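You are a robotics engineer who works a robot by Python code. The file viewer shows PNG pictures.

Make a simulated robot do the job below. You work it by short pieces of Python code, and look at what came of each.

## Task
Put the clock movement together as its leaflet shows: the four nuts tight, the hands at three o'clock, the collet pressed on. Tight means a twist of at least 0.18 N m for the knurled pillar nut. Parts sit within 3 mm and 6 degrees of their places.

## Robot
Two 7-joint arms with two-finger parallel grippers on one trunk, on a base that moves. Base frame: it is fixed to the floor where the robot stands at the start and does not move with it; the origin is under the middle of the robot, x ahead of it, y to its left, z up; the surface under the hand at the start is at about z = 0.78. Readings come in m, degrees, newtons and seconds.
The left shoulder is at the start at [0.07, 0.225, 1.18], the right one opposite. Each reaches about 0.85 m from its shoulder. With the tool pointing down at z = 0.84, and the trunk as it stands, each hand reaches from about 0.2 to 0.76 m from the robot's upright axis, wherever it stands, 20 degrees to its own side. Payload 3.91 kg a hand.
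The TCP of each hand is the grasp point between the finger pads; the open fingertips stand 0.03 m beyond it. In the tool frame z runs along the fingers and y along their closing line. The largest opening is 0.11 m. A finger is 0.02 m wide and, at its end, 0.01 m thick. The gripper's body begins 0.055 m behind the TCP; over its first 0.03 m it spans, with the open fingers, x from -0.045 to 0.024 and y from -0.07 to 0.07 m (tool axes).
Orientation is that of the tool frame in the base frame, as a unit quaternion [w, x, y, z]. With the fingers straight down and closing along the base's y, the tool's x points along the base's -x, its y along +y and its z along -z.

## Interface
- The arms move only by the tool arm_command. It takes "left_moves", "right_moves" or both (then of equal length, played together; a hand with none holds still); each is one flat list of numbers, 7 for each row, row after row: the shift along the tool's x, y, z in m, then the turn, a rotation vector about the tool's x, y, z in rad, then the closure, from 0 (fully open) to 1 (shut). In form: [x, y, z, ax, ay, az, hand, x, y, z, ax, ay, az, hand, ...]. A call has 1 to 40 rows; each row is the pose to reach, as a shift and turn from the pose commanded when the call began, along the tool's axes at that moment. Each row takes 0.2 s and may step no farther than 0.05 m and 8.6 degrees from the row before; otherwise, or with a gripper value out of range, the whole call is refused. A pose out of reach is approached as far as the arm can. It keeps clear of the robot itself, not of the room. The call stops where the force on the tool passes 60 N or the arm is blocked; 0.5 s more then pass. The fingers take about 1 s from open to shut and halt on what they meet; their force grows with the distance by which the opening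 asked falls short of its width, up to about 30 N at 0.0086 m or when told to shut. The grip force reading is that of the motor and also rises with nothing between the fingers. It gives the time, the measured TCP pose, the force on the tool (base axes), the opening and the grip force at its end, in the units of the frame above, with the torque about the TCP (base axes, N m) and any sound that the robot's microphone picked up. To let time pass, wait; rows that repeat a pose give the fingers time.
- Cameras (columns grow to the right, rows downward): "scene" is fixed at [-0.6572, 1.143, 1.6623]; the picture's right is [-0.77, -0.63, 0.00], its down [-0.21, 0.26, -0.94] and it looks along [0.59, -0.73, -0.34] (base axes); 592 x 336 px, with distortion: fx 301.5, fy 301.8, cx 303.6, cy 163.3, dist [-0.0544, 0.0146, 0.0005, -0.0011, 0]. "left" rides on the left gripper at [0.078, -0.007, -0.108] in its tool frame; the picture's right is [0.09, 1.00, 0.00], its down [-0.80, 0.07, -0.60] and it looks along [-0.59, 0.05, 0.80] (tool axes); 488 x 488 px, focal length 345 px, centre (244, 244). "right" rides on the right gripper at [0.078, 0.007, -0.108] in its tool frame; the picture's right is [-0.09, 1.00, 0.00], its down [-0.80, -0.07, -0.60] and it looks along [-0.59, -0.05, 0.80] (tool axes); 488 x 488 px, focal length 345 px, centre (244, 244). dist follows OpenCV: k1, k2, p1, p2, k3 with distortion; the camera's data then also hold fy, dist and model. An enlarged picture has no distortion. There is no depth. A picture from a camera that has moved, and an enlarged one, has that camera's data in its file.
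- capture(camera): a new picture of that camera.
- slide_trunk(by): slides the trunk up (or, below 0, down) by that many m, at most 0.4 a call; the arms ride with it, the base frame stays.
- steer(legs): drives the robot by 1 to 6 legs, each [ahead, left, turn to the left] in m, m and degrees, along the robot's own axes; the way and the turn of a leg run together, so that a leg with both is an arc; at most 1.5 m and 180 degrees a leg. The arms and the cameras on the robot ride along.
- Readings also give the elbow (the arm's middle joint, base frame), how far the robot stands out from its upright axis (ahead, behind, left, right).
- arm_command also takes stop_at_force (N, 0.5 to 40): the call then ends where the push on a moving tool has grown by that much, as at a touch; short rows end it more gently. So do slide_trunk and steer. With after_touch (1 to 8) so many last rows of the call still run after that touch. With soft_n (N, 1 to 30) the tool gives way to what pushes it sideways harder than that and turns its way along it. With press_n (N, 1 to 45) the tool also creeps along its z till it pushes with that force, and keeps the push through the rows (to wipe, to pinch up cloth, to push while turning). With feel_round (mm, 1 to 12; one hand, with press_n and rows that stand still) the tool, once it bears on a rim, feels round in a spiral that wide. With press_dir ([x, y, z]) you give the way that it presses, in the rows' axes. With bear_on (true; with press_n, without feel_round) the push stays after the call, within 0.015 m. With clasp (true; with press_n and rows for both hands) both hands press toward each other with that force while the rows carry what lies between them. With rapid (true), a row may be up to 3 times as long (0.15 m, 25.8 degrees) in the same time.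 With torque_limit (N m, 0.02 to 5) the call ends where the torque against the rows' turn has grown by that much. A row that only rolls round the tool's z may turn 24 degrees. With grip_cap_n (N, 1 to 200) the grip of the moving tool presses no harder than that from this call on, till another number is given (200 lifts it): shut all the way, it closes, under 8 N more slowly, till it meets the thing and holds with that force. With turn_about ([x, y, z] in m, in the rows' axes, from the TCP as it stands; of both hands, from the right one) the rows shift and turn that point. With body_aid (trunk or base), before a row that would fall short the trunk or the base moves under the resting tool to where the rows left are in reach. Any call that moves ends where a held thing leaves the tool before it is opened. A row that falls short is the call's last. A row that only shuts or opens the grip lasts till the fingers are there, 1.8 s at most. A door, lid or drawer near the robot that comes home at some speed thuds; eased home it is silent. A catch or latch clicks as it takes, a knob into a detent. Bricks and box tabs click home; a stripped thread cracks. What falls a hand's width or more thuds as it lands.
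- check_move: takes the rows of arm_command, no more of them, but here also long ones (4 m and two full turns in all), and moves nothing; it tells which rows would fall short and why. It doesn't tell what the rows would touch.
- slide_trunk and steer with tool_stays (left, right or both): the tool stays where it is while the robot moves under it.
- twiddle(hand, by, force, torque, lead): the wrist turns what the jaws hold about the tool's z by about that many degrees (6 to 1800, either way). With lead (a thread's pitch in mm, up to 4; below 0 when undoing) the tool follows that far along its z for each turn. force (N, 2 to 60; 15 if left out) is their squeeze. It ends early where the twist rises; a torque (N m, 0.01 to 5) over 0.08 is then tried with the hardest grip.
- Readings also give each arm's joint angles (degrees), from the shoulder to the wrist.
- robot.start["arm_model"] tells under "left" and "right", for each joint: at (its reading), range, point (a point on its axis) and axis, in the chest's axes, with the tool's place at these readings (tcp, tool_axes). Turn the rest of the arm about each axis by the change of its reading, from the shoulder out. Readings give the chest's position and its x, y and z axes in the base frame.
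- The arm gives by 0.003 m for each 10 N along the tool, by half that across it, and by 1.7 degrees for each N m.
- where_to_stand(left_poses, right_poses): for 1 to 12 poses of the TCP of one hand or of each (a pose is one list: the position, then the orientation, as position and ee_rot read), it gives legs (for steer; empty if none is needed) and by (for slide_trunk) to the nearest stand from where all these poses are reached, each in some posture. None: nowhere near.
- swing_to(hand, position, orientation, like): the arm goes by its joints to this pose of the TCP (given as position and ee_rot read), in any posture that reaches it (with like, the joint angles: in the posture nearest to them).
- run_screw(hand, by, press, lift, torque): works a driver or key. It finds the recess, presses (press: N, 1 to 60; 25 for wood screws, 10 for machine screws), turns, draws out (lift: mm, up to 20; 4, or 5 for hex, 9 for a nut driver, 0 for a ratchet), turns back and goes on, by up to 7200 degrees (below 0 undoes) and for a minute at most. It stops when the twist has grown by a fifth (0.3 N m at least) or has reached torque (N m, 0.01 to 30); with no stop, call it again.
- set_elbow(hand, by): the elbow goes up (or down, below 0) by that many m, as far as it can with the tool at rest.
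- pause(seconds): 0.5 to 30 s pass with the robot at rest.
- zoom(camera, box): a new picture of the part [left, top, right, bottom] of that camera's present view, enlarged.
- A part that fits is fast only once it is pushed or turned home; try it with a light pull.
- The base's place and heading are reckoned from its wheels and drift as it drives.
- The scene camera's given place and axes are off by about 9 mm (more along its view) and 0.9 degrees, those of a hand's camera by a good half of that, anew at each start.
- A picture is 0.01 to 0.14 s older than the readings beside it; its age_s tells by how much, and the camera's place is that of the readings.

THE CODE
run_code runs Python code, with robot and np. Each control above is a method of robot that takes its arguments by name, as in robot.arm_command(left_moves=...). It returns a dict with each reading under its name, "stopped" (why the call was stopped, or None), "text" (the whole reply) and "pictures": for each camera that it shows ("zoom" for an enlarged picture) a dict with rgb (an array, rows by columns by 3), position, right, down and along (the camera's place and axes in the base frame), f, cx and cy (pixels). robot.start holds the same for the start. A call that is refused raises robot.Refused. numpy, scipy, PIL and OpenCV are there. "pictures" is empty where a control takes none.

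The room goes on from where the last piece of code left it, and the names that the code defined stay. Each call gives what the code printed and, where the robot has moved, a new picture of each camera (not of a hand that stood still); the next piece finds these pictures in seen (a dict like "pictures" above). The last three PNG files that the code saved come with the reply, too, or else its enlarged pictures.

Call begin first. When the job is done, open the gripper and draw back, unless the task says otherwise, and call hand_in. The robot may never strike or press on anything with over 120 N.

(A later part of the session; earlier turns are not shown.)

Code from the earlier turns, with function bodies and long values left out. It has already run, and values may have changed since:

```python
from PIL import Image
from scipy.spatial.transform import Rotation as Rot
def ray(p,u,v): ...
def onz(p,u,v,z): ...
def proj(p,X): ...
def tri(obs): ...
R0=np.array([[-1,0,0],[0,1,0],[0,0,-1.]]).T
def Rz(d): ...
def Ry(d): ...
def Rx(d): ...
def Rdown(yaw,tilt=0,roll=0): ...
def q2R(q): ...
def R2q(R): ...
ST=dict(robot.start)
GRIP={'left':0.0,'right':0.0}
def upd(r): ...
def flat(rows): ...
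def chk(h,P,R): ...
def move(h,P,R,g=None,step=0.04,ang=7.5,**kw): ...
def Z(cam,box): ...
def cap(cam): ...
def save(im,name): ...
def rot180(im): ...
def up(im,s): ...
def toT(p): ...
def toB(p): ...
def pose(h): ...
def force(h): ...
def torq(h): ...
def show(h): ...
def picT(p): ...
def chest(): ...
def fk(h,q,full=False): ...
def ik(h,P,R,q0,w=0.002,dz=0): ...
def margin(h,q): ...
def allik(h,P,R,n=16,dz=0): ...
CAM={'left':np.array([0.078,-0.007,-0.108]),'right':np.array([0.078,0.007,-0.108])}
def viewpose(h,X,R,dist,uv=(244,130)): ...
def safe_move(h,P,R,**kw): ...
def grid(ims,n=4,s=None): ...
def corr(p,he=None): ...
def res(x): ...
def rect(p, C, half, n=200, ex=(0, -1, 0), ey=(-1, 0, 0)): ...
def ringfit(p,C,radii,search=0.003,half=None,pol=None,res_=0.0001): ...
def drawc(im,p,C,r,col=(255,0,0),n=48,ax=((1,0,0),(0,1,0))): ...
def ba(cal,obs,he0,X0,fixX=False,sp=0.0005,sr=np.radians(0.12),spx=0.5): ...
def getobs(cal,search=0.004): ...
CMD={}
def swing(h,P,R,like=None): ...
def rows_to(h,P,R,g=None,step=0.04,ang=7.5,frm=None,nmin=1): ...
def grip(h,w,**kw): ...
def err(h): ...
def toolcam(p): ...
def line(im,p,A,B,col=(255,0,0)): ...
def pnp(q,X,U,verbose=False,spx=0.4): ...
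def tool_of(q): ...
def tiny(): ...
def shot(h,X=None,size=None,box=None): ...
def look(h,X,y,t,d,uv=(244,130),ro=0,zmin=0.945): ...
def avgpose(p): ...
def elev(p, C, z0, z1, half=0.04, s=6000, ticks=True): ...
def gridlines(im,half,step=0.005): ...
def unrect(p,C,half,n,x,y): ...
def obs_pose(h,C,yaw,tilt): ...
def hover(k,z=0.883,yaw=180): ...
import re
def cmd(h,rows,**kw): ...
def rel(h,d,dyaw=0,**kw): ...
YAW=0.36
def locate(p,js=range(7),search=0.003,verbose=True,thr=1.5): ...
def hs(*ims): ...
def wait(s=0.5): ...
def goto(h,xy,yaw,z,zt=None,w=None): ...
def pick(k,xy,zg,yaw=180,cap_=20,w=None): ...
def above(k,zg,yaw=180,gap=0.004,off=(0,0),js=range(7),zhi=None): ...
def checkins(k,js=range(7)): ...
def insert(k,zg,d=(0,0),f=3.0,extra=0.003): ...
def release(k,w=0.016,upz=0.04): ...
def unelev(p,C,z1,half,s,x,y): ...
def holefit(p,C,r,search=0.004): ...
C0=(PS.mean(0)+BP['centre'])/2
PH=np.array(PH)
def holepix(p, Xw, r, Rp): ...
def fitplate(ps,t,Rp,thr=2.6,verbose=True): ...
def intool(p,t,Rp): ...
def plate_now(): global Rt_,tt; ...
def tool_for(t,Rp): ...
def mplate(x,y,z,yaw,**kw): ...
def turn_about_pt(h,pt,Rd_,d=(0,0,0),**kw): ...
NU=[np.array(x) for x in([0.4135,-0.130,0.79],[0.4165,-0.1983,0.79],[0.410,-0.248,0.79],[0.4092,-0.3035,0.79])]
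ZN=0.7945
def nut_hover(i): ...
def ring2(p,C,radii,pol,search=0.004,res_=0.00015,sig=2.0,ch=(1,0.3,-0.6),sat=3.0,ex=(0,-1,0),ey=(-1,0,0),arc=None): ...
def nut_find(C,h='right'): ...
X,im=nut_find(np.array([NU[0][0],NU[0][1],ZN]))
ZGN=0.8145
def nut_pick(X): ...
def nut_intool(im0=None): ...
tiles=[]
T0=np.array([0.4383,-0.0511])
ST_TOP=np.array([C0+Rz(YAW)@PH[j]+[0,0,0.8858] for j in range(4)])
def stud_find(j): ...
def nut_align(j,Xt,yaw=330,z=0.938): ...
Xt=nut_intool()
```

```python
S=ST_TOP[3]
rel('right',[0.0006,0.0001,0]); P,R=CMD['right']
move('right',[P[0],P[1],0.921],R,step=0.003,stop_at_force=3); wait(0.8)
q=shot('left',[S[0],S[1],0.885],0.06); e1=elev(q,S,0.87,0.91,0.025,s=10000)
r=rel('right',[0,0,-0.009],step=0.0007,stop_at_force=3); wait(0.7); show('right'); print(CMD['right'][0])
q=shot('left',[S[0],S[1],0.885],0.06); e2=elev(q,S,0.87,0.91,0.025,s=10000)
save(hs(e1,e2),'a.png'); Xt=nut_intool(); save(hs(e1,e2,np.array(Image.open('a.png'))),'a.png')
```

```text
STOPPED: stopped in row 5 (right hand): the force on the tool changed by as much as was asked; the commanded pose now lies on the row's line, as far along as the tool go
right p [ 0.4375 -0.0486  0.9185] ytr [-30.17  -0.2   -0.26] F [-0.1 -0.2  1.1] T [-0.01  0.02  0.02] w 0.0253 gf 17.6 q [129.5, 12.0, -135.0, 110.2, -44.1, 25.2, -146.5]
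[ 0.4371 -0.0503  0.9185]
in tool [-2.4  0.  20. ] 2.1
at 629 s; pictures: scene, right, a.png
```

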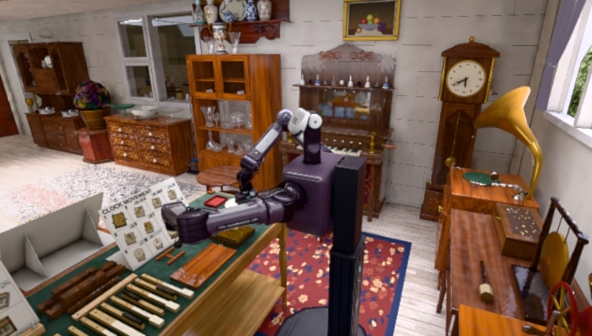

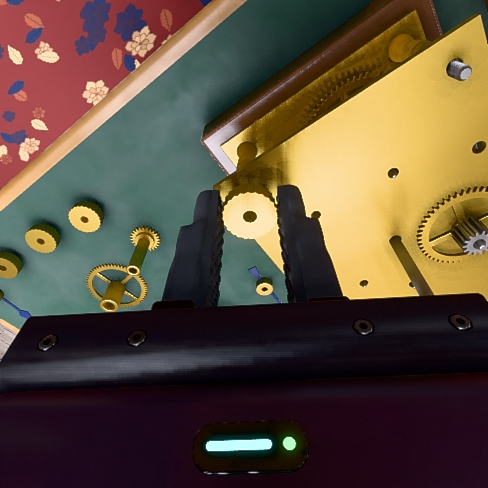

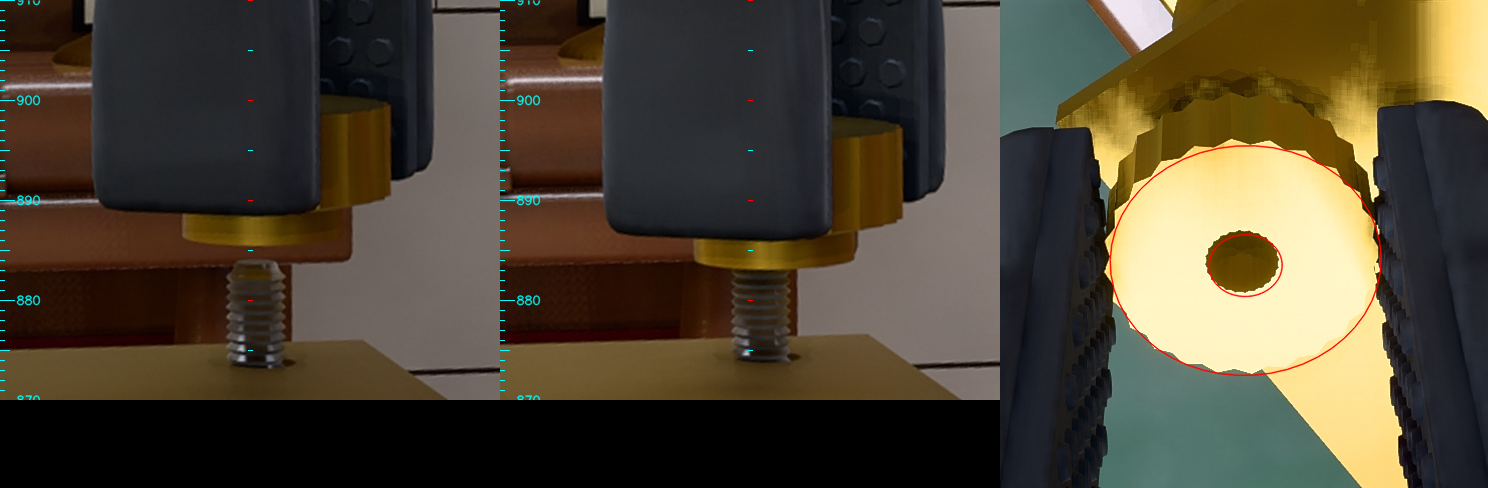

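```python
def side_off(S,z=0.8862):
    q=shot('left',[S[0],S[1],0.885],0.06); return elev(q,S,0.87,0.91,0.025,s=10000)
def ref_off(j,k,Xt):
    # offset of stud j from the held nut, by way of the visible stud k
    X,xt,sc,im=stud_find(k); p=shot('right',box=[200,200,260,260]); P,R=p['tool']
    Sj=X+ST_TOP[j]-ST_TOP[k]; d=(Sj-(P+R@Xt))*[1,1,0]; print('ref stud',X,round(sc,2),'offset',(d*1000).round(2)); return d
Xt=np.array([-0.0021,-0.0002,0.02])
d=ref_off(3,2,Xt)
rel('right',[0,0,0.001]); wait(0.7); d=ref_off(3,2,Xt); show('right')
save(side_off(S),'a.png')
```

```text
ref stud [0.4383 0.0528 0.8858] 2.99 offset [-0.03 -1.56 -0.  ]
ref stud [0.4374 0.0525 0.8858] 2.99 offset [-0.45 -0.75 -0.  ]
right p [ 0.437  -0.0496  0.9182] ytr [-30.29  -0.23  -0.03] F [ 0.2  0.  -0.8] T [ 0.    0.   -0.01] w 0.0253 gf 17.2 q [129.6, 12.2, -135.0, 110.3, -44.1, 25.3, -146.7]
at 630 s; pictures: scene, a.png
```

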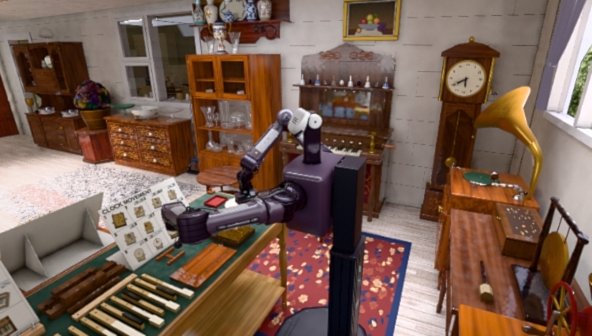

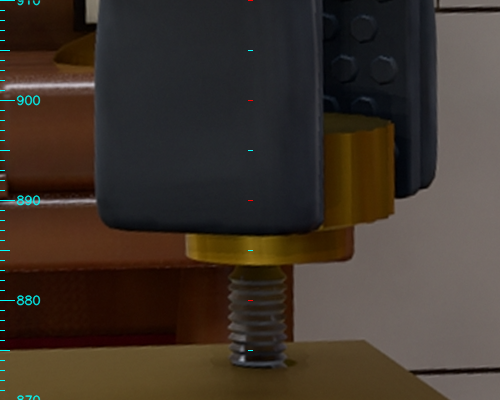

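```python
rel('right',[0,0,0.001]); rel('right',[0.0008,-0.0007,0]); wait(0.8); d=ref_off(3,2,Xt); e1=side_off(S)
r=rel('right',[0,0,-0.009],step=0.0005,stop_at_force=3.5); wait(0.7); show('right'); print(CMD['right'][0]); d=ref_off(3,2,Xt)
save(hs(e1,side_off(S)),'a.png')
```

```text
ref stud [0.4383 0.0524 0.8858] 2.99 offset [-1.31 -0.02 -0.  ]
STOPPED: stopped in row 19 (right hand): the force on the tool changed by as much as was asked; the commanded pose now lies on the row's line, as far along as the tool g
right p [ 0.4374 -0.0507  0.9129] ytr [-30.29  -0.31  -0.27] F [-0.5 -1.6 -2. ] T [-0.03  0.01  0.02] w 0.0253 gf 17.1 q [128.7, 11.9, -135.4, 109.9, -43.8, 24.6, -146.8]
[ 0.4379 -0.051   0.9129]
ref stud [0.4374 0.0524 0.8858] 2.99 offset [-1.21  0.22 -0.  ]
at 637 s; pictures: scene, right, a.png
```

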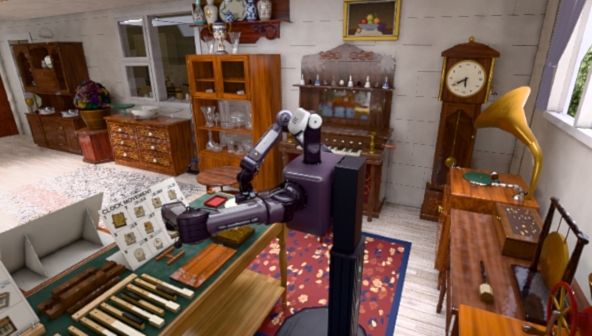

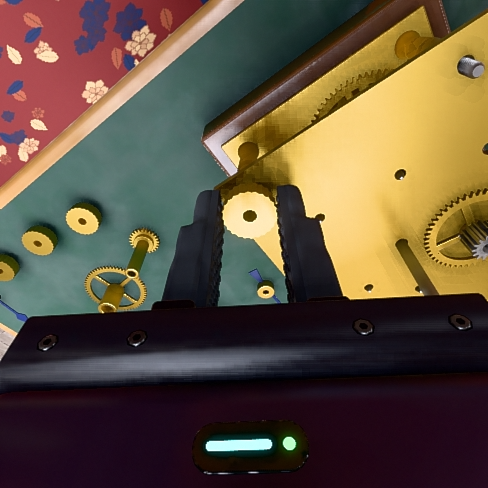

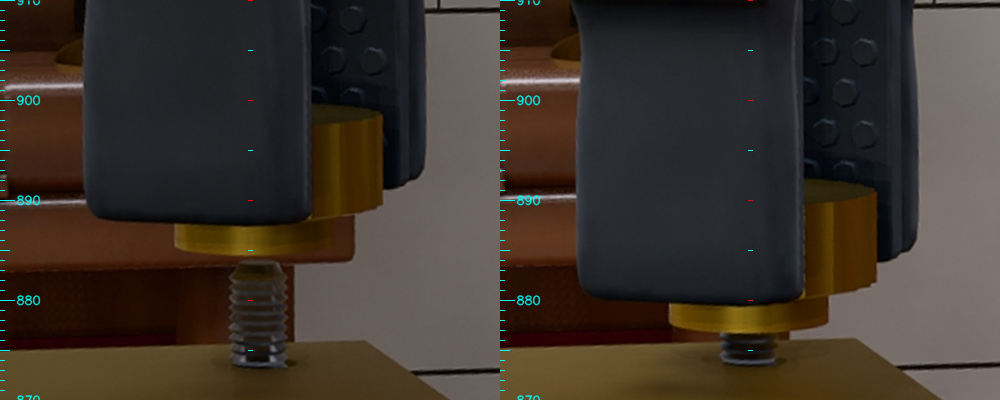

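```python
def roll(h,deg,stepdeg=15,dz=0.0,**kw):
    n=int(np.ceil(abs(deg)/stepdeg)); rows=[[0,0,dz*(i+1)/n,0,0,np.radians(deg)*(i+1)/n,GRIP[h]] for i in range(n)]
    return cmd(h,rows,**kw)
Pk=CMD['right'][0].copy()
for k in range(2):
    r=roll('right',150,10,dz=0.0007,torque_limit=0.15); wait(0.6); show('right'); print(CMD['right'][0])
    if r['stopped']: break
print(r['text'][:300])
save(side_off(S),'a.png')
```

```text
right p [ 0.4396 -0.0515  0.9126] ytr [179.82  -0.13  -0.1 ] F [ 2.3 -0.5  1. ] T [-0.05 -0.09 -0.03] w 0.0253 gf 17.4 q [111.6, 22.8, -114.4, 106.9, -68.2, 14.2, -7.1]
[ 0.4379 -0.051   0.9122]
right p [ 0.4388 -0.0529  0.9118] ytr [29.92 -0.11  0.04] F [-1.7 -2.8  1.6] T [ 0.01  0.02 -0.01] w 0.0253 gf 17.1 q [110.2, 22.9, -113.3, 106.5, -69.4, 13.6, 142.5]
[ 0.4379 -0.051   0.9115]
time_s: 644.3
left_position: [0.4234, 0.5475, 0.9301]
left_ee_rot: [0.335, 0.553, 0.718, -0.259]
left_wrist_force: [-0.4, 0.3, 0.2]
left_torque: [0.02, 0.0, -0.01]
left_width: 0.1097
left_grasp_force: 0.2
left_joint angles: [101.2, 61.8, -115.0, 96.3, -40.0, 42.0, 48.0]
left_elbow: [0.0772, 0.7467,
at 645 s; pictures: scene, right, a.png
```

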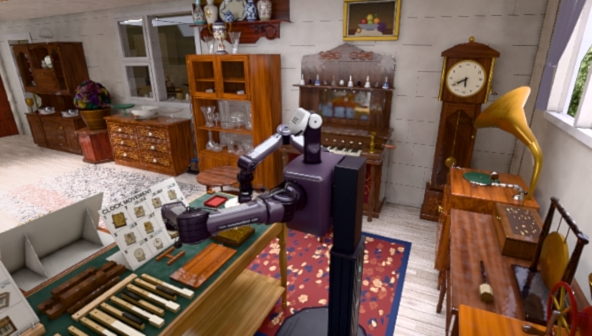

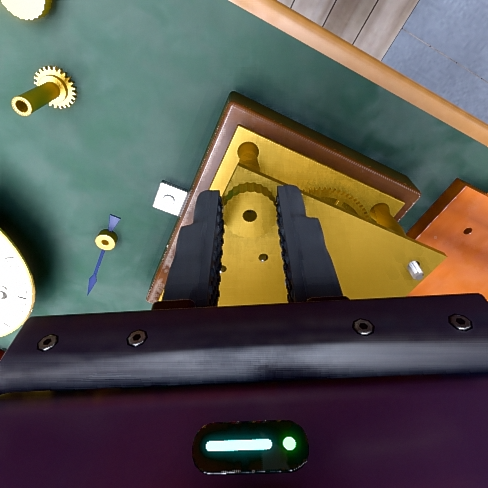

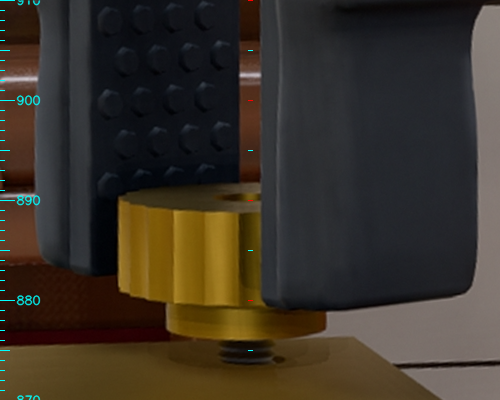

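```python
grip('right',0.034); P,R=CMD['right']
move('right',[S[0],S[1],0.9115],Rdown(150),ang=8); move('right',[S[0],S[1],0.9115],Rdown(240),ang=8); wait(0.5)
r=upd(robot.twiddle(hand='right',by=1500,force=15,torque=0.25,lead=1.0)); 
def extra(r): return '\n'.join(l for l in r['text'].split('\n') if not re.match(r'(left|right)_(position|ee_rot|wrist|torque|width|grasp|joint|elbow)|trunk|robot x|stands|chest|time_s',l))
print(r['stopped']); print(extra(r)); show('right'); CMD['right']=pose('right'); GRIP['right']=1-ST['right_width']/0.11
save(side_off(S),'a.png')
```

```text
None
left_mean force: [-0.12, 0.0, 0.11]
right_mean force: [-0.14, -0.13, -0.42]
fingers rolled: 1120.0
strokes: 7
right p [ 0.4393 -0.0516  0.9085] ytr [19.44 -0.51  0.28] F [-0.7 -0.5 -0.6] T [0.01 0.01 0.03] w 0.0376 gf 0.1 q [97.2, 25.9, -97.9, 103.7, -83.0, 5.7, 148.3]
at 713 s; pictures: scene, right, a.png
```

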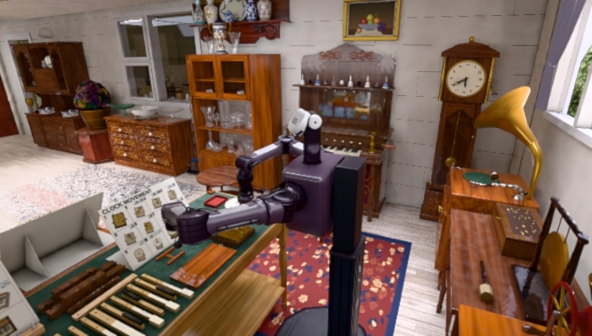

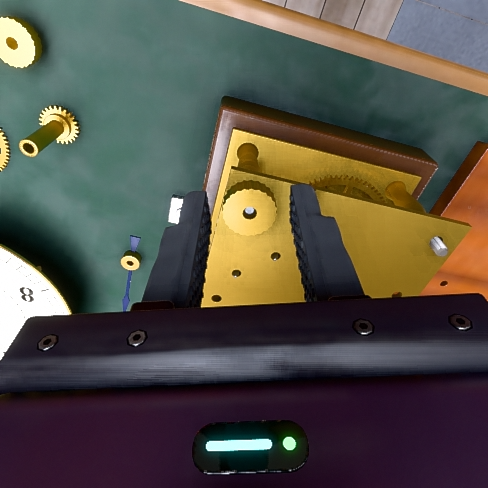

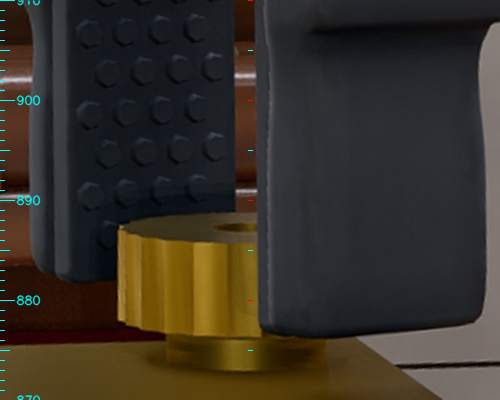

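```python
print(r.keys()); print(r['text'][:400]); print('...'); print(r['text'][-500:])
def hold(h,n=4):
    r=cmd(h,[[0,0,0,0,0,0,GRIP[h]]]*n); return r
def tz(h,n=4):
    v=[]
    for i in range(n): wait(0.5); v.append(torq(h)[2])
    return float(np.mean(v))
move('right',[S[0],S[1],0.9085],Rdown(150),ang=8); wait(0.5); t_0=tz('right'); print('free',t_0)
grip('right',0.0,grip_cap_n=200); wait(0.6); show('right')
for k in range(3):
    r=roll('right',1.0,1.0); print(k,round(tz('right',3)-t_0,3)); show('right')
tiny()
```

```text
dict_keys(['stopped', 'text', 'time_s', 'left_position', 'left_ee_rot', 'left_wrist_force', 'left_mean force', 'left_torque', 'left_width', 'left_grasp_force', 'left_joint angles', 'left_elbow', 'right_position', 'right_ee_rot', 'right_wrist_force', 'right_mean force', 'right_torque', 'right_width', 'right_grasp_force', 'right_joint angles', 'right_elbow', 'trunk travel left (down, up)', 'robot x, y, heading', 'stands out', 'chest position', 'chest axes', 'fingers rolled', 'strokes', 'pictures'])
time_s: 712.6
left_position: [0.4234, 0.5476, 0.93]
left_ee_rot: [0.335, 0.552, 0.718, -0.259]
left_wrist_force: [0.3, -0.5, -0.5]
left_mean force: [-0.12, 0.0, 0.11]
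left_torque: [0.01, -0.01, -0.03]
left_width: 0.1097
left_grasp_force: 0.0
left_joint angles: [101.4, 61.9, -114.9, 96.5, -40.2, 42.1, 48.1]
left_elbow: [0.0778, 0.7465, 1.1923]
right_position: [0.4209, 0.2901, 0.9085]
right_ee_rot: 
...
-0.14, -0.13, -0.42]
right_torque: [0.01, 0.01, 0.03]
right_width: 0.0376
right_grasp_force: 0.1
right_joint angles: [97.2, 25.9, -97.9, 103.7, -83.0, 5.7, 148.3]
right_elbow: [0.4037, -0.0125, 1.2021]
trunk travel left (down, up): [-0.667, 0.273]
robot x, y, heading: [-0.0168, 0.2262, 15.1]
stands out: [0.579, 0.265, 0.574, 0.382]
chest position: [-0.0175, 0.2439, 1.1704]
chest axes: [[0.9658, 0.2592, -0.0043], [-0.2593, 0.9657, -0.0161], [0.0, 0.0166, 0.9999]]
fingers rolled: 1120.0
strokes: 7
free 0.0175
right p [ 0.4372 -0.0491  0.9093] ytr [149.83  -0.1   -0.13] F [0.6 2.3 1.3] T [ 0.02 -0.05  0.  ] w 0.023 gf 30.2 q [116.6, 20.1, -121.2, 108.3, -61.0, 16.9, 25.9]
0 -0.004
right p [ 0.4373 -0.0491  0.9093] ytr [148.9    0.11   0.02] F [-1.5  2.9 -0.1] T [-0.02  0.05  0.  ] w 0.023 gf 29.8 q [116.4, 20.1, -121.1, 108.0, -61.3, 17.1, 26.7]
1 -0.008
right p [ 0.4372 -0.0491  0.9093] ytr [147.98   0.13  -0.1 ] F [-2.1  2.2 -0.3] T [-0.08  0.09 -0.01] w 0.023 gf 29.8 q [116.3, 20.3, -120.9, 108.1, -61.3, 16.8, 27.7]
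2 -0.024
right p [ 0.4373 -0.0491  0.9093] ytr [146.94   0.02  -0.11] F [-1.7  1.5  0.2] T [-0.05  0.05 -0.01] w 0.023 gf 30.7 q [116.1, 20.2, -120.8, 107.9, -61.6, 16.9, 28.5]
at 726 s; pictures: scene, right, z.png
```

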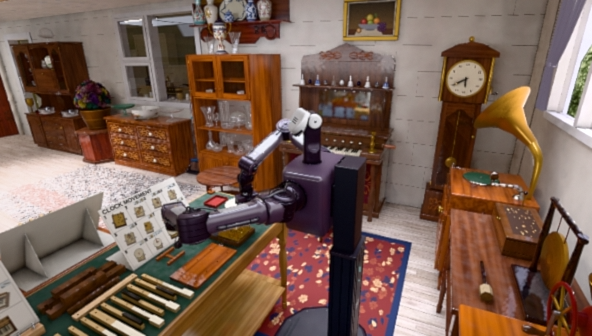

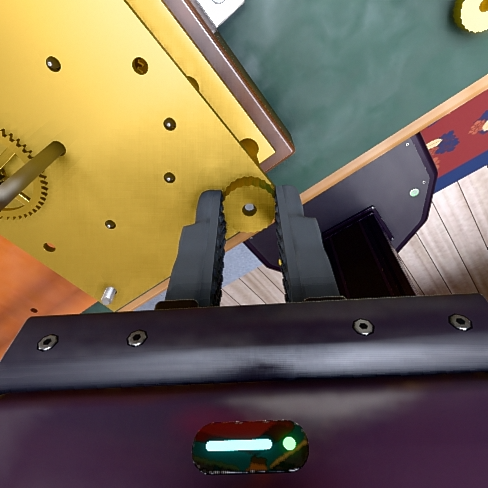

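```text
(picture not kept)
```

```python
Y0=pose('right')
r=roll('right',125,4,dz=0.0003,torque_limit=0.1); print(extra(r)); print(round(tz('right',3),3)); show('right')
save(side_off(S),'a.png')
```

```text
STOPPED: stopped in row 7 (right hand): the torque grew by the amount asked; the commanded pose is now the measured one
right joints allow a turn about the tool's z of: [120.0, -240.0]
stopped in row 7 (right hand): the torque grew by the amount asked; the commanded pose is now the measured one
-0.04
right p [ 0.4366 -0.0489  0.9094] ytr [122.91  -0.     0.  ] F [ 1.7 -2.1  1.5] T [ 0.   -0.02 -0.05] w 0.023 gf 30.3 q [112.9, 21.4, -116.9, 107.2, -65.6, 14.9, 51.2]
at 731 s; pictures: scene, right, a.png
```

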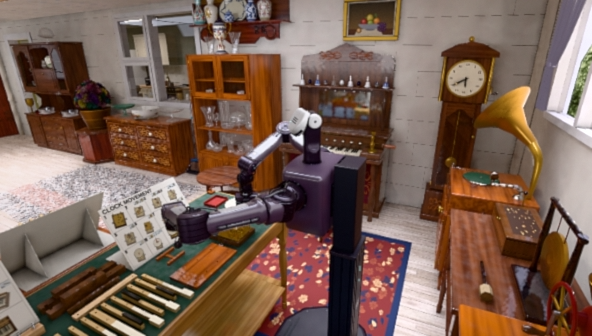

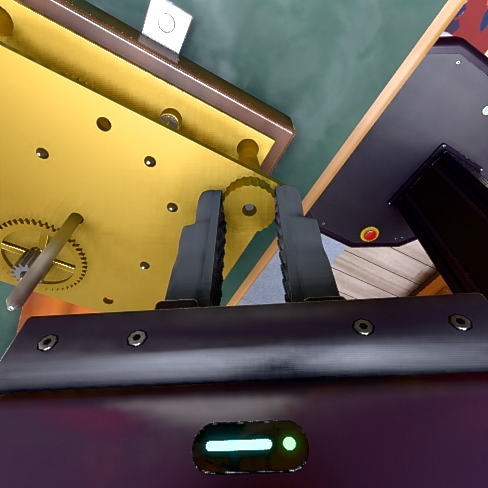

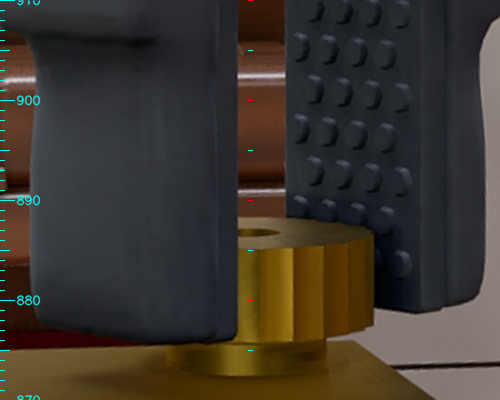

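```python
def yaw_of(h):
    return Rot.from_matrix(pose(h)[1]@R0.T).as_euler('ZYX',degrees=True)[0]
def tighten(target=0.26,step=2.0,nmax=40):
    log=[]
    for k in range(nmax):
        if ST['right_joint angles'][6]>160: print('wrist end'); break
        r=roll('right',step,step); T=tz('right',2)
        if T>target-0.06: T=(T*2+tz('right',4)*4)/6
        log.append((round(yaw_of('right'),1),round(T,3)))
        if T>=target or r['stopped']: break
    print(log); return log
log=tighten(nmax=14); show('right'); tiny()
```

```text
[(np.float64(121.2), 0.065), (np.float64(119.2), 0.06), (np.float64(117.2), 0.07), (np.float64(115.4), 0.06), (np.float64(113.2), 0.07), (np.float64(111.4), 0.095), (np.float64(109.3), 0.09), (np.float64(107.1), 0.11), (np.float64(105.4), 0.075), (np.float64(103.2), 0.11), (np.float64(101.5), 0.115), (np.float64(99.3), 0.12), (np.float64(97.6), 0.125), (np.float64(95.0), 0.13)]
right p [ 0.4379 -0.049   0.9088] ytr [95.04 -0.06 -0.32] F [ 5.6 -1.5  1.8] T [ 0.02 -0.01  0.1 ] w 0.023 gf 29.9 q [109.4, 22.9, -112.7, 106.7, -69.6, 12.4, 77.6]
at 751 s; pictures: scene, right, z.png
```

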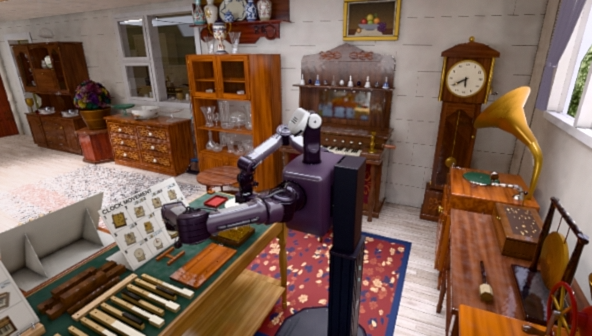

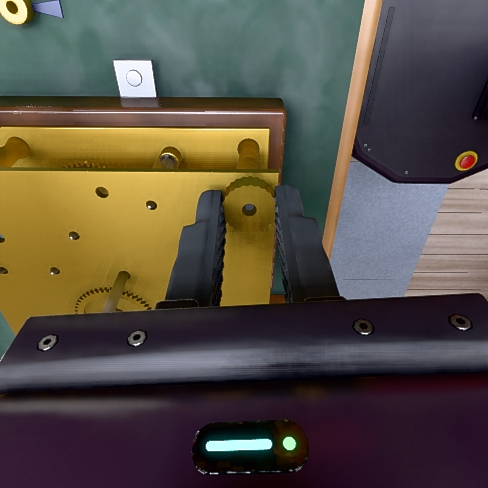

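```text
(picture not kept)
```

```python
def relax(h,k=0.00012):
    F=np.zeros(3)
    for i in range(2): wait(0.5); F+=force(h)/2
    if np.linalg.norm(F[:2])>2: rel(h,[F[0]*k,F[1]*k,0])
relax('right')
log=tighten(0.25,step=4,nmax=16); show('right')
save(side_off(S),'a.png')
```

```text
[(np.float64(91.1), 0.075), (np.float64(87.2), 0.095), (np.float64(83.3), 0.11), (np.float64(79.3), 0.16), (np.float64(75.3), 0.155), (np.float64(71.4), 0.16), (np.float64(67.0), 0.125), (np.float64(63.1), 0.165), (np.float64(59.2), 0.145), (np.float64(55.0), 0.17), (np.float64(51.4), 0.15), (np.float64(47.4), 0.155), (np.float64(43.4), 0.17), (np.float64(39.4), 0.145), (np.float64(35.3), 0.18), (np.float64(31.2), 0.193)]
right p [ 0.4395 -0.0503  0.9085] ytr [31.16  0.38 -0.29] F [ 7.7 -2.6  0.3] T [ 0.   -0.19  0.15] w 0.0235 gf 29.7 q [108.2, 23.4, -111.3, 106.4, -71.1, 11.5, 140.9]
at 781 s; pictures: scene, right, a.png
```

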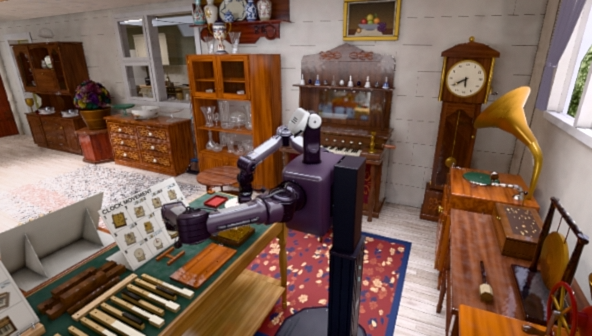

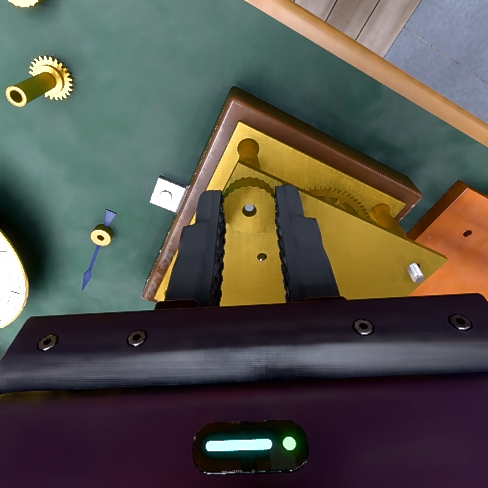

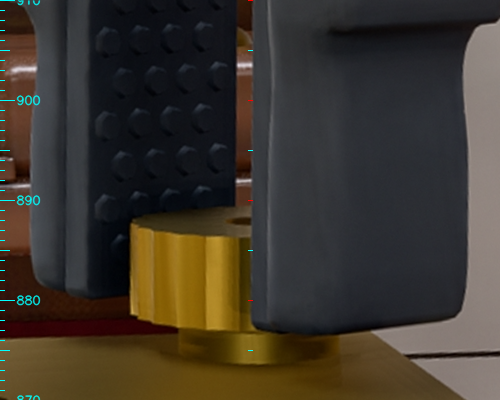

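```python
def nutpic():
    P,R=pose('right'); p=shot('right',P+R@[0,0,0.02],0.04); return p
grip('right',0.034); wait(0.5)
for y in (120,210): move('right',[S[0]+0.0005,S[1],0.9085],Rdown(y),ang=8)
wait(0.7); Xt=nut_intool(); 
grip('right',0.0); wait(0.6); show('right'); relax('right'); p1=nutpic()
r=roll('right',7,1.5); print('just after',torq('right')); p2=nutpic()
for i in range(5): wait(0.5); print(torq('right')[2],end=' ')
r=roll('right',7,1.5); print('just after',torq('right')); p3=nutpic()
for i in range(5): wait(0.5); print(torq('right')[2],end=' ')
show('right')
save(hs(*[rect(toolcam(p),[-0.001,0,0.02],0.018,450,ex=(0,1,0),ey=(-1,0,0)) for p in(p1,p2,p3)]),'a.png')
```

```text
in tool [-1.65  0.3  20.  ] 2.65
right p [ 0.438  -0.052   0.9089] ytr [-149.46    0.17   -0.19] F [-0.5 -1.5  1.7] T [ 0.07 -0.01  0.09] w 0.0235 gf 29.8 q [124.8, 14.7, -131.6, 109.1, -49.0, 22.2, -30.2]
just after [-0.0141  0.0245  0.36  ]
0.17 0.12 0.1 0.13 0.09 just after [-0.1225 -0.0707  0.31  ]
0.19 0.13 0.14 0.12 0.12 right p [ 0.438  -0.0511  0.9079] ytr [-163.68   -0.14   -0.08] F [ 2.7 -2.9  0.4] T [-0.08 -0.05  0.12] w 0.0243 gf 30.0 q [122.9, 16.0, -129.2, 108.8, -51.9, 20.8, -17.1]
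at 800 s; pictures: scene, right, a.png
```

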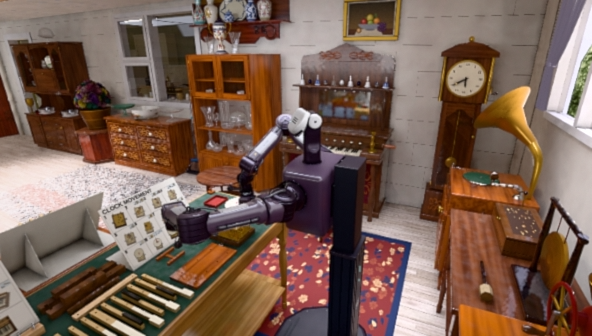

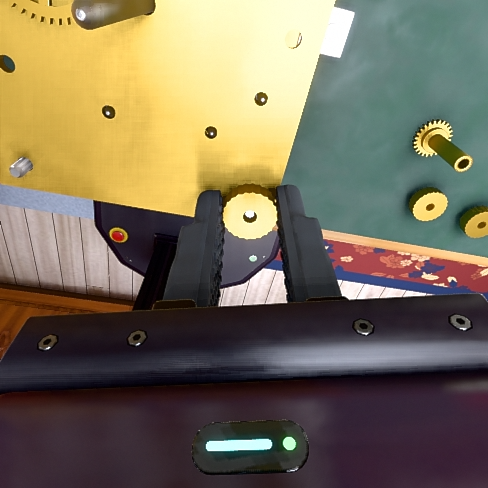

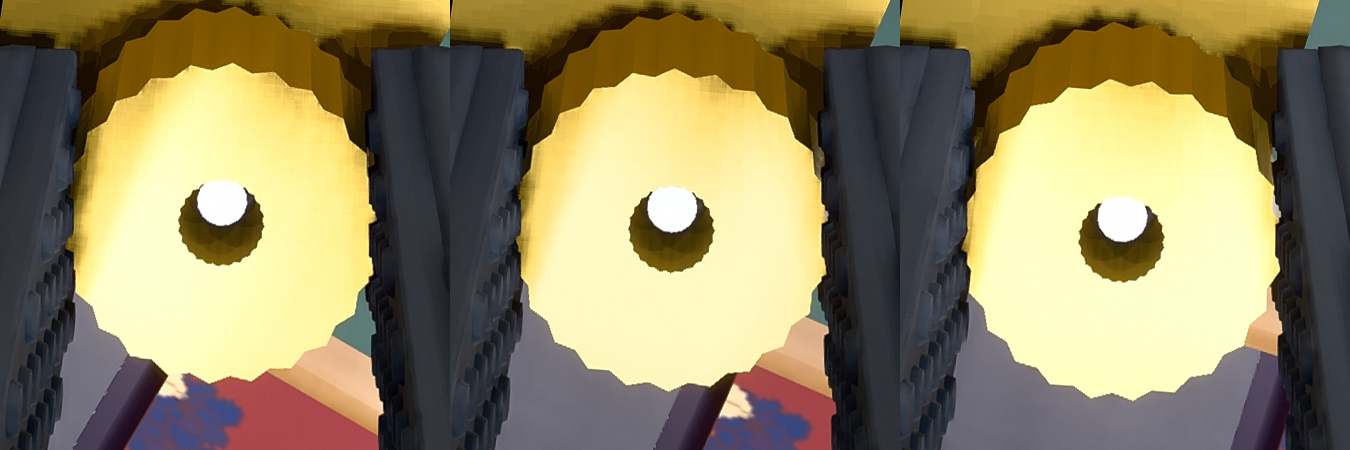

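```python
grip('right',0.036); wait(0.5); rel('right',[0,0,0.04],step=0.008)
R=Rdown(270,50); safe_move('left',np.array([0.52,0.355,0.935])-R@CAM['left'],R)
def nut_get(i):
    N=NU[i]; goto('right',N,90,0.85,zt=0.985,w=0.038)
    X,im=nut_find(np.array([N[0],N[1],ZN]))
    move('right',[X[0],X[1]+0.0012,0.84],Rdown(90),step=0.01)
    r=move('right',[X[0],X[1]+0.0012,ZGN],Rdown(90),step=0.004,stop_at_force=3); wait(0.7); assert not r['stopped']
    for it in range(3):
        Xt=nut_intool(); d=CMD['right'][1]@((Xt-[-0.0013,-0.0002,0])*[1,1,0])
        if np.linalg.norm(d)<0.0006 or np.linalg.norm(d)>0.004: break
        rel('right',d*0.7); wait(0.9)
    grip('right',0.0,grip_cap_n=20); wait(0.6); show('right')
    rel('right',[0,0,0.03],step=0.005); wait(0.6)
    Xt=nut_intool(); save(np.array(Image.open('a.png')),'c.png'); return Xt
Xt=nut_get(1)
for y in (180,270,330,20): print(y,chk('right',[ST_TOP[0][0],ST_TOP[0][1],0.91],Rdown(y))[:120])
```

```text
nut [ 0.4181 -0.1991  0.7945] [ 1.65 -0.75  0.  ] 2.87
in tool [ 1.5   0.45 20.  ] 2.88
in tool [-1.35  0.3  20.  ] 2.88
right p [ 0.419  -0.1987  0.8137] ytr [90.37 -0.07  0.09] F [ 0.1 -0.2  0.4] T [-0.   -0.01  0.01] w 0.0235 gf 17.6 q [103.2, 46.4, -125.4, 112.4, -62.0, -0.7, 62.6]
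in tool [-1.2 -0.6 20. ] 2.41
180 every row is in reach
270 right hand would fall short: row 15, 16, 17, 18, 19, 20, 21, 22, 23, 24 (row 15: joint 5, 7 at its end (1 is at the shou
330 every row is in reach
20 every row is in reach
at 821 s; pictures: scene, right, left, a.png, c.png
```

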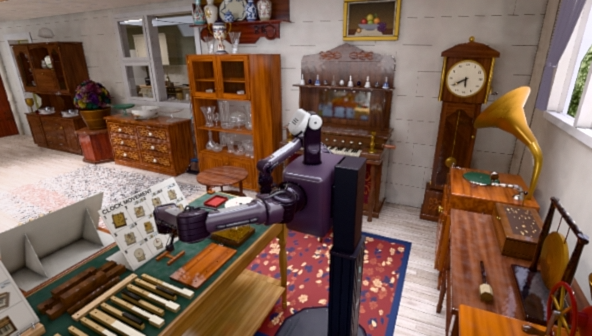

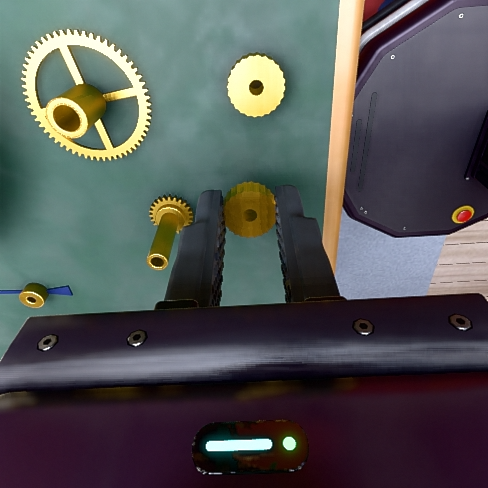

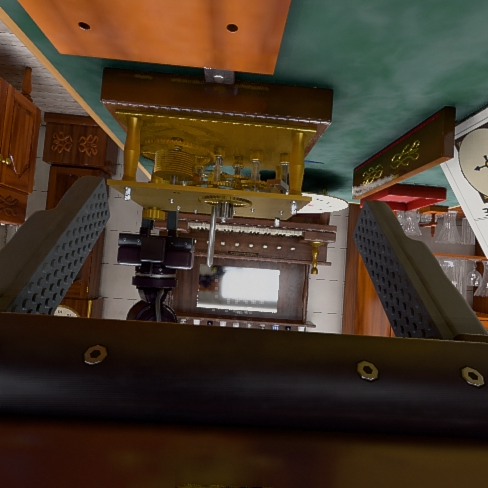

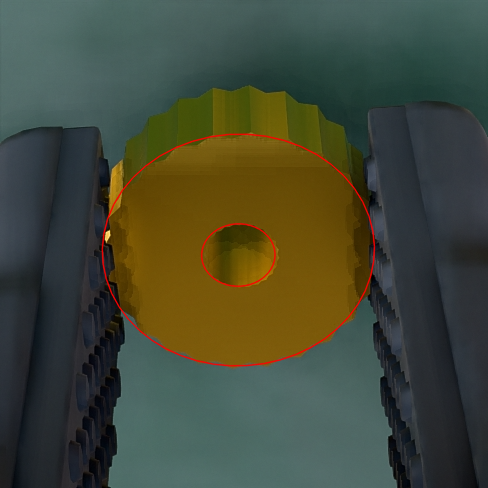

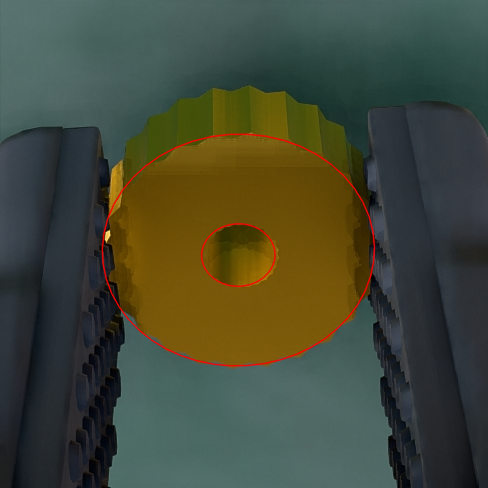

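```python
def nut_over(j,Xt,yaw=180):
    S=ST_TOP[j]; R=Rdown(yaw); Xt=np.array([Xt[0],-0.0002,Xt[2]]); o=R@(Xt+[0.0012,0.0002,0])
    goto('right',S[:2]-o[:2],yaw,0.949,zt=0.985)
    X,xt,sc,im=stud_find(j); d=R@((xt-Xt)*[1,1,0]); print('stud',X,'offset',(d*1000).round(2),round(sc,2))
    if sc>2 and np.linalg.norm(d)<0.004: rel('right',d*0.6)
    P,R=CMD['right']; move('right',[P[0],P[1],0.9205],R,step=0.003,stop_at_force=3); wait(0.9); show('right')
    save(hs(im,side_off(S)),'a.png')
nut_over(0,Xt)
```

```text
stud [0.5825 0.0545 0.8858] offset [ 3.01 -0.13  0.  ] 2.99
right p [0.5822 0.0538 0.9219] ytr [-179.83    0.13    0.1 ] F [ 1.1  0.5 -1. ] T [-0.02  0.01  0.  ] w 0.0235 gf 17.8 q [109.2, -12.2, -130.4, 53.7, -61.8, 41.0, -20.3]
at 832 s; pictures: scene, right, a.png
```

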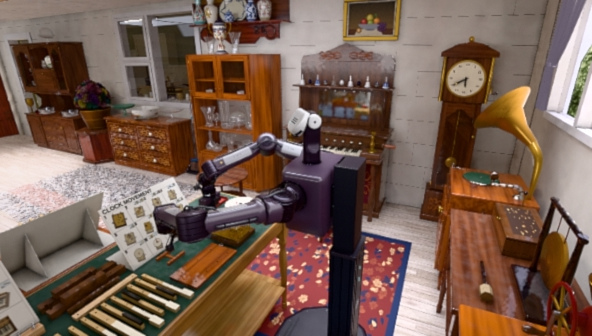

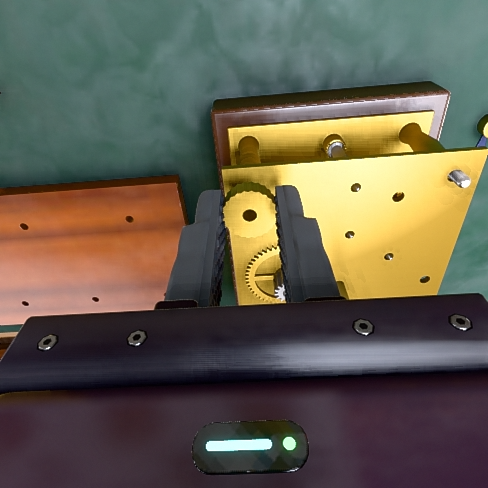

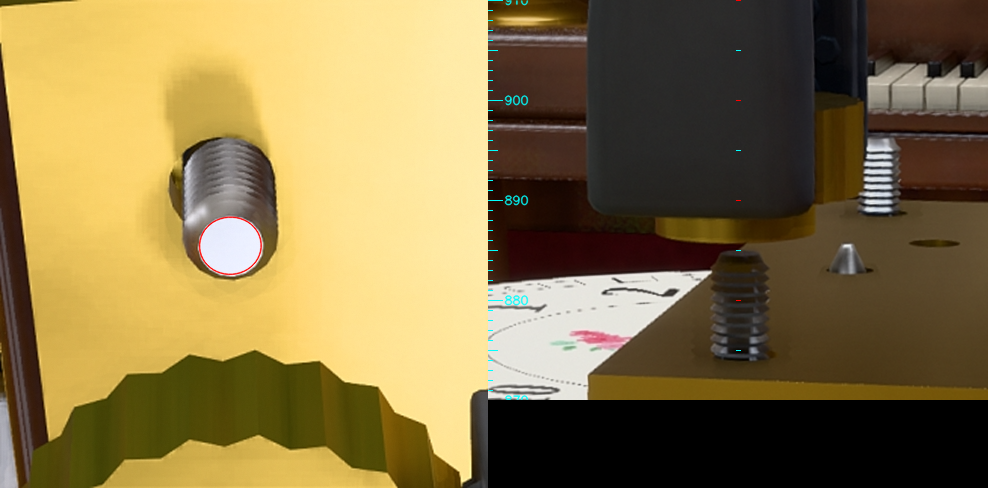

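```python
def nut_down(j,d=(0,0)):
    S=ST_TOP[j]
    if np.any(d): rel('right',[d[0],d[1],0]); wait(0.7)
    P,R=CMD['right']; r=move('right',[P[0],P[1],0.9105],R,step=0.0005,stop_at_force=3.5); wait(0.7); show('right'); print(CMD['right'][0])
    save(side_off(S),'a.png'); return CMD['right'][0][2]<0.916
ok=nut_down(0,(-0.0003,0))
```

```text
STOPPED: stopped in row 9 (right hand): the force on the tool changed by as much as was asked; the commanded pose now lies on the row's line, as far along as the tool go
right p [0.5819 0.0553 0.9161] ytr [-179.94    0.13    0.1 ] F [ 0.6  0.4 -0.5] T [-0.01 -0.02  0.  ] w 0.0235 gf 17.4 q [107.7, -11.9, -128.2, 52.7, -64.2, 38.9, -22.3]
[0.583  0.0541 0.9163]
at 836 s; pictures: scene, a.png
```

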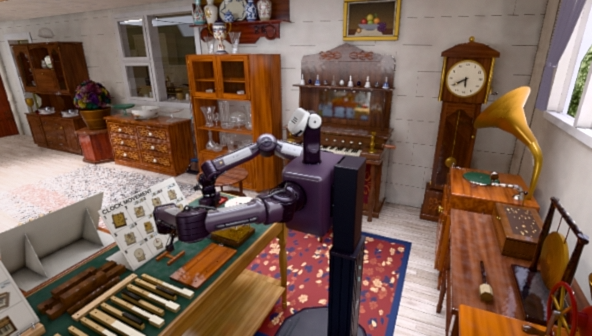

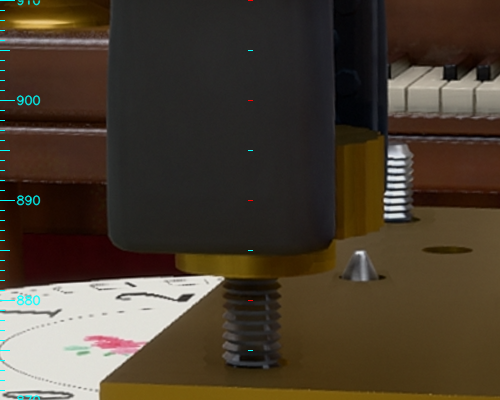

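```python
def feel(h,f=4,mm=2,n=10):
    r=cmd(h,[[0,0,0,0,0,0,GRIP[h]]]*n,press_n=f,feel_round=mm); print(extra(r)); wait(0.6); show(h); return r
r=feel('right'); S=ST_TOP[0]
Xt2=nut_intool(); save(hs(side_off(S),np.array(Image.open('a.png'))),'a.png')
```

```text
left_mean force: [0.0, 0.02, -0.01]
right_mean force: [-0.25, 0.02, 2.85]
right joints allow a turn about the tool's z of: [210.0, -170.0]
the right tool went since the first touch: [0.0002, -0.0002, -0.0005]
right p [0.5809 0.0537 0.9118] ytr [-179.83    0.31   -0.27] F [-2.1  5.3  3.3] T [ 0.13  0.1  -0.04] w 0.0235 gf 17.2 q [106.7, -11.2, -127.7, 52.5, -64.1, 38.0, -22.8]
in tool [-1.2  -0.45 20.  ] 2.15
at 854 s; pictures: scene, right, a.png
```

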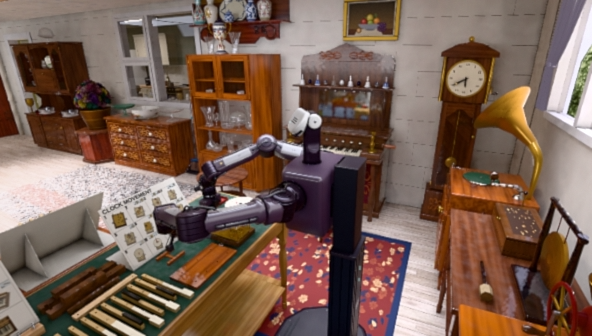

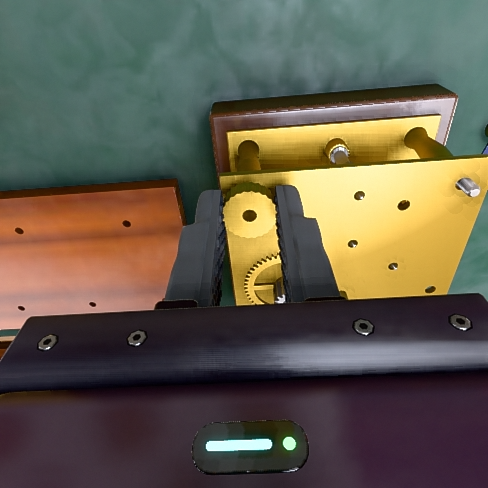

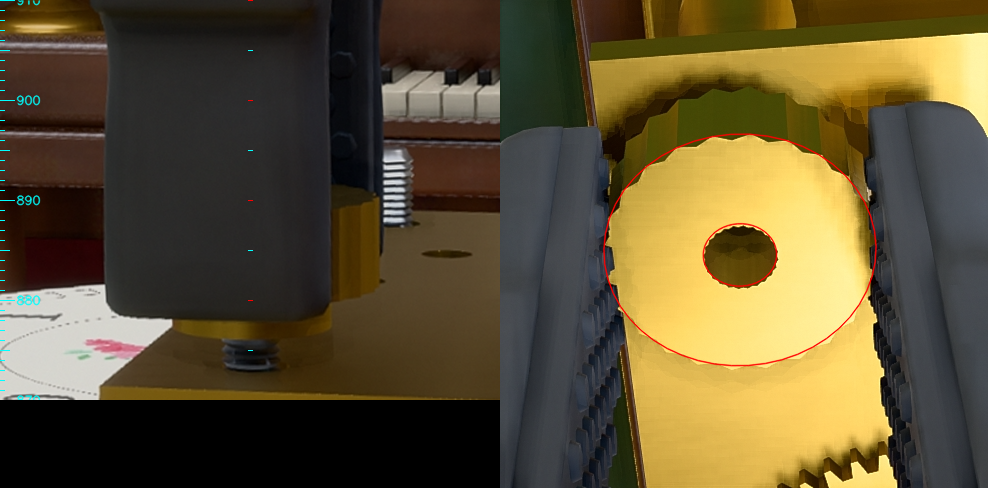

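```python
def q7(): return ST['right_joint angles'][6]
def back_stroke():
    grip('right',0.033); roll('right',-(q7()+150),20); 
def rundown(j,nmax=7):
    tot=0
    for k in range(nmax):
        if k>0: back_stroke(); grip('right',0.0,grip_cap_n=20)
        relax('right')
        room=150-q7(); stopped=False
        for part in (room/2,room/2):
            y0=yaw_of('right'); r=roll('right',part,8,dz=part/360*0.001*(1.3 if tot<200 else 1.0),torque_limit=0.13); tot+=(y0-yaw_of('right'))%360 if r['stopped'] else part
            print(k,round(tot),'z',pose('right')[0][2].round(4),'F',force('right').round(1),'T',torq('right').round(2),ST['right_width'])
            if r['stopped']: stopped=True; break
            relax('right')
        if stopped: break
    save(side_off(ST_TOP[j]),'a.png'); return tot
tot=rundown(0,nmax=2)
```

```text
0 86 z 0.9114 F [-3.2  3.2  2.3] T [0.15 0.03 0.03] 0.0235
0 173 z 0.9109 F [-2.1  2.2  4. ] T [0.15 0.05 0.01] 0.0235
1 317 z 0.9077 F [-1.4  4.3  0.1] T [0.04 0.05 0.  ] 0.025
1 461 z 0.9075 F [-4.5 -0.7  1.9] T [-0.07  0.11  0.04] 0.0235
at 882 s; pictures: scene, right, a.png
```

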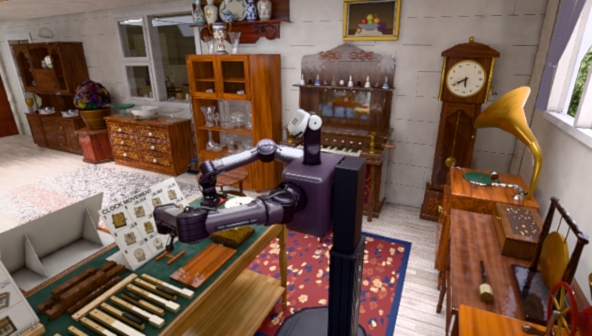

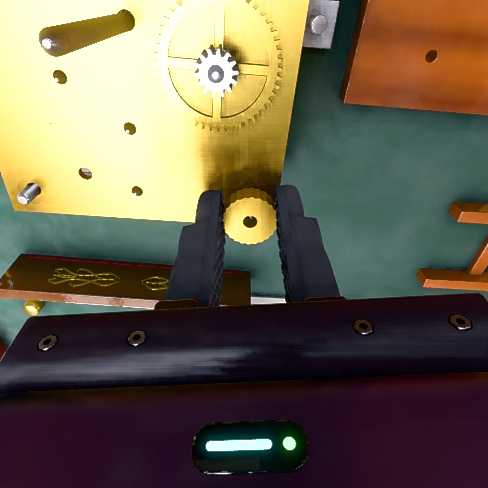

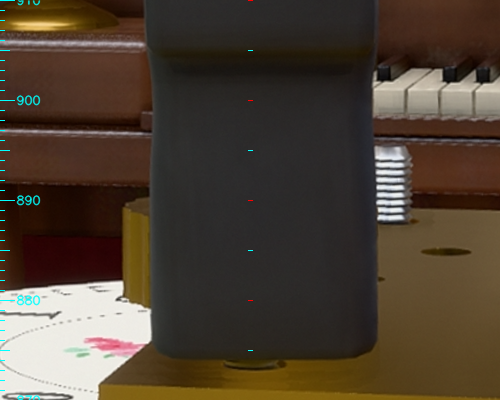

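```python
def rundown(j,tot=0,nmax=7,regrip_first=False):
    for k in range(nmax):
        if k>0 or regrip_first:
            back_stroke(); wait(0.5); zt=max(0.9087,0.9122-tot/360*0.001); dz=zt-pose('right')[0][2]
            if abs(dz)>0.0009: rel('right',[0,0,dz]); wait(0.5)
            grip('right',0.0,grip_cap_n=20)
        relax('right')
        room=150-q7(); stopped=False
        for part in (room/2,room/2):
            y0=yaw_of('right'); r=roll('right',part,8,dz=part/360*0.001,torque_limit=0.13); tot+=(y0-yaw_of('right'))%360 if r['stopped'] else part
            print(k,round(tot),'z',pose('right')[0][2].round(4),'F',force('right').round(1),'T',torq('right').round(2),ST['right_width'])
            if r['stopped']: stopped=True; break
            relax('right')
        if stopped: break
    save(side_off(ST_TOP[j]),'a.png'); return tot
tot=rundown(0,tot,nmax=5,regrip_first=True); show('right')
```

```text
0 605 z 0.9096 F [ 1.   1.7 -0.4] T [ 0.06 -0.09 -0.02] 0.0237
0 750 z 0.9093 F [-5.4  0.6 -0.3] T [0.09 0.1  0.01] 0.0232
1 893 z 0.9103 F [0.7 3.1 0.9] T [-0.01  0.02  0.  ] 0.0236
1 1037 z 0.9099 F [5.1 1.8 0.8] T [-0.03 -0.07  0.01] 0.0236
2 1181 z 0.9096 F [1.1 0.6 0.8] T [-0.01  0.01 -0.04] 0.0238
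2 1326 z 0.9086 F [-3.1 -0.7  2.1] T [0.03 0.04 0.04] 0.0238
3 1469 z 0.9078 F [ 0.1 -2.4  2.1] T [0.03 0.07 0.03] 0.0237
STOPPED: stopped in row 10 (right hand): the torque grew by the amount asked; the commanded pose is now the measured one
3 1543 z 0.9086 F [ 0.9 -0.4  0.5] T [-0.03 -0.01 -0.09] 0.0237
right p [0.5816 0.0535 0.9086] ytr [80.27 -0.16  0.01] F [ 0.9 -0.4  0.5] T [-0.03 -0.01 -0.09] w 0.0237 gf 16.1 q [102.0, -10.6, -118.1, 47.4, -74.1, 29.2, 69.1]
at 956 s; pictures: scene, right, a.png
```

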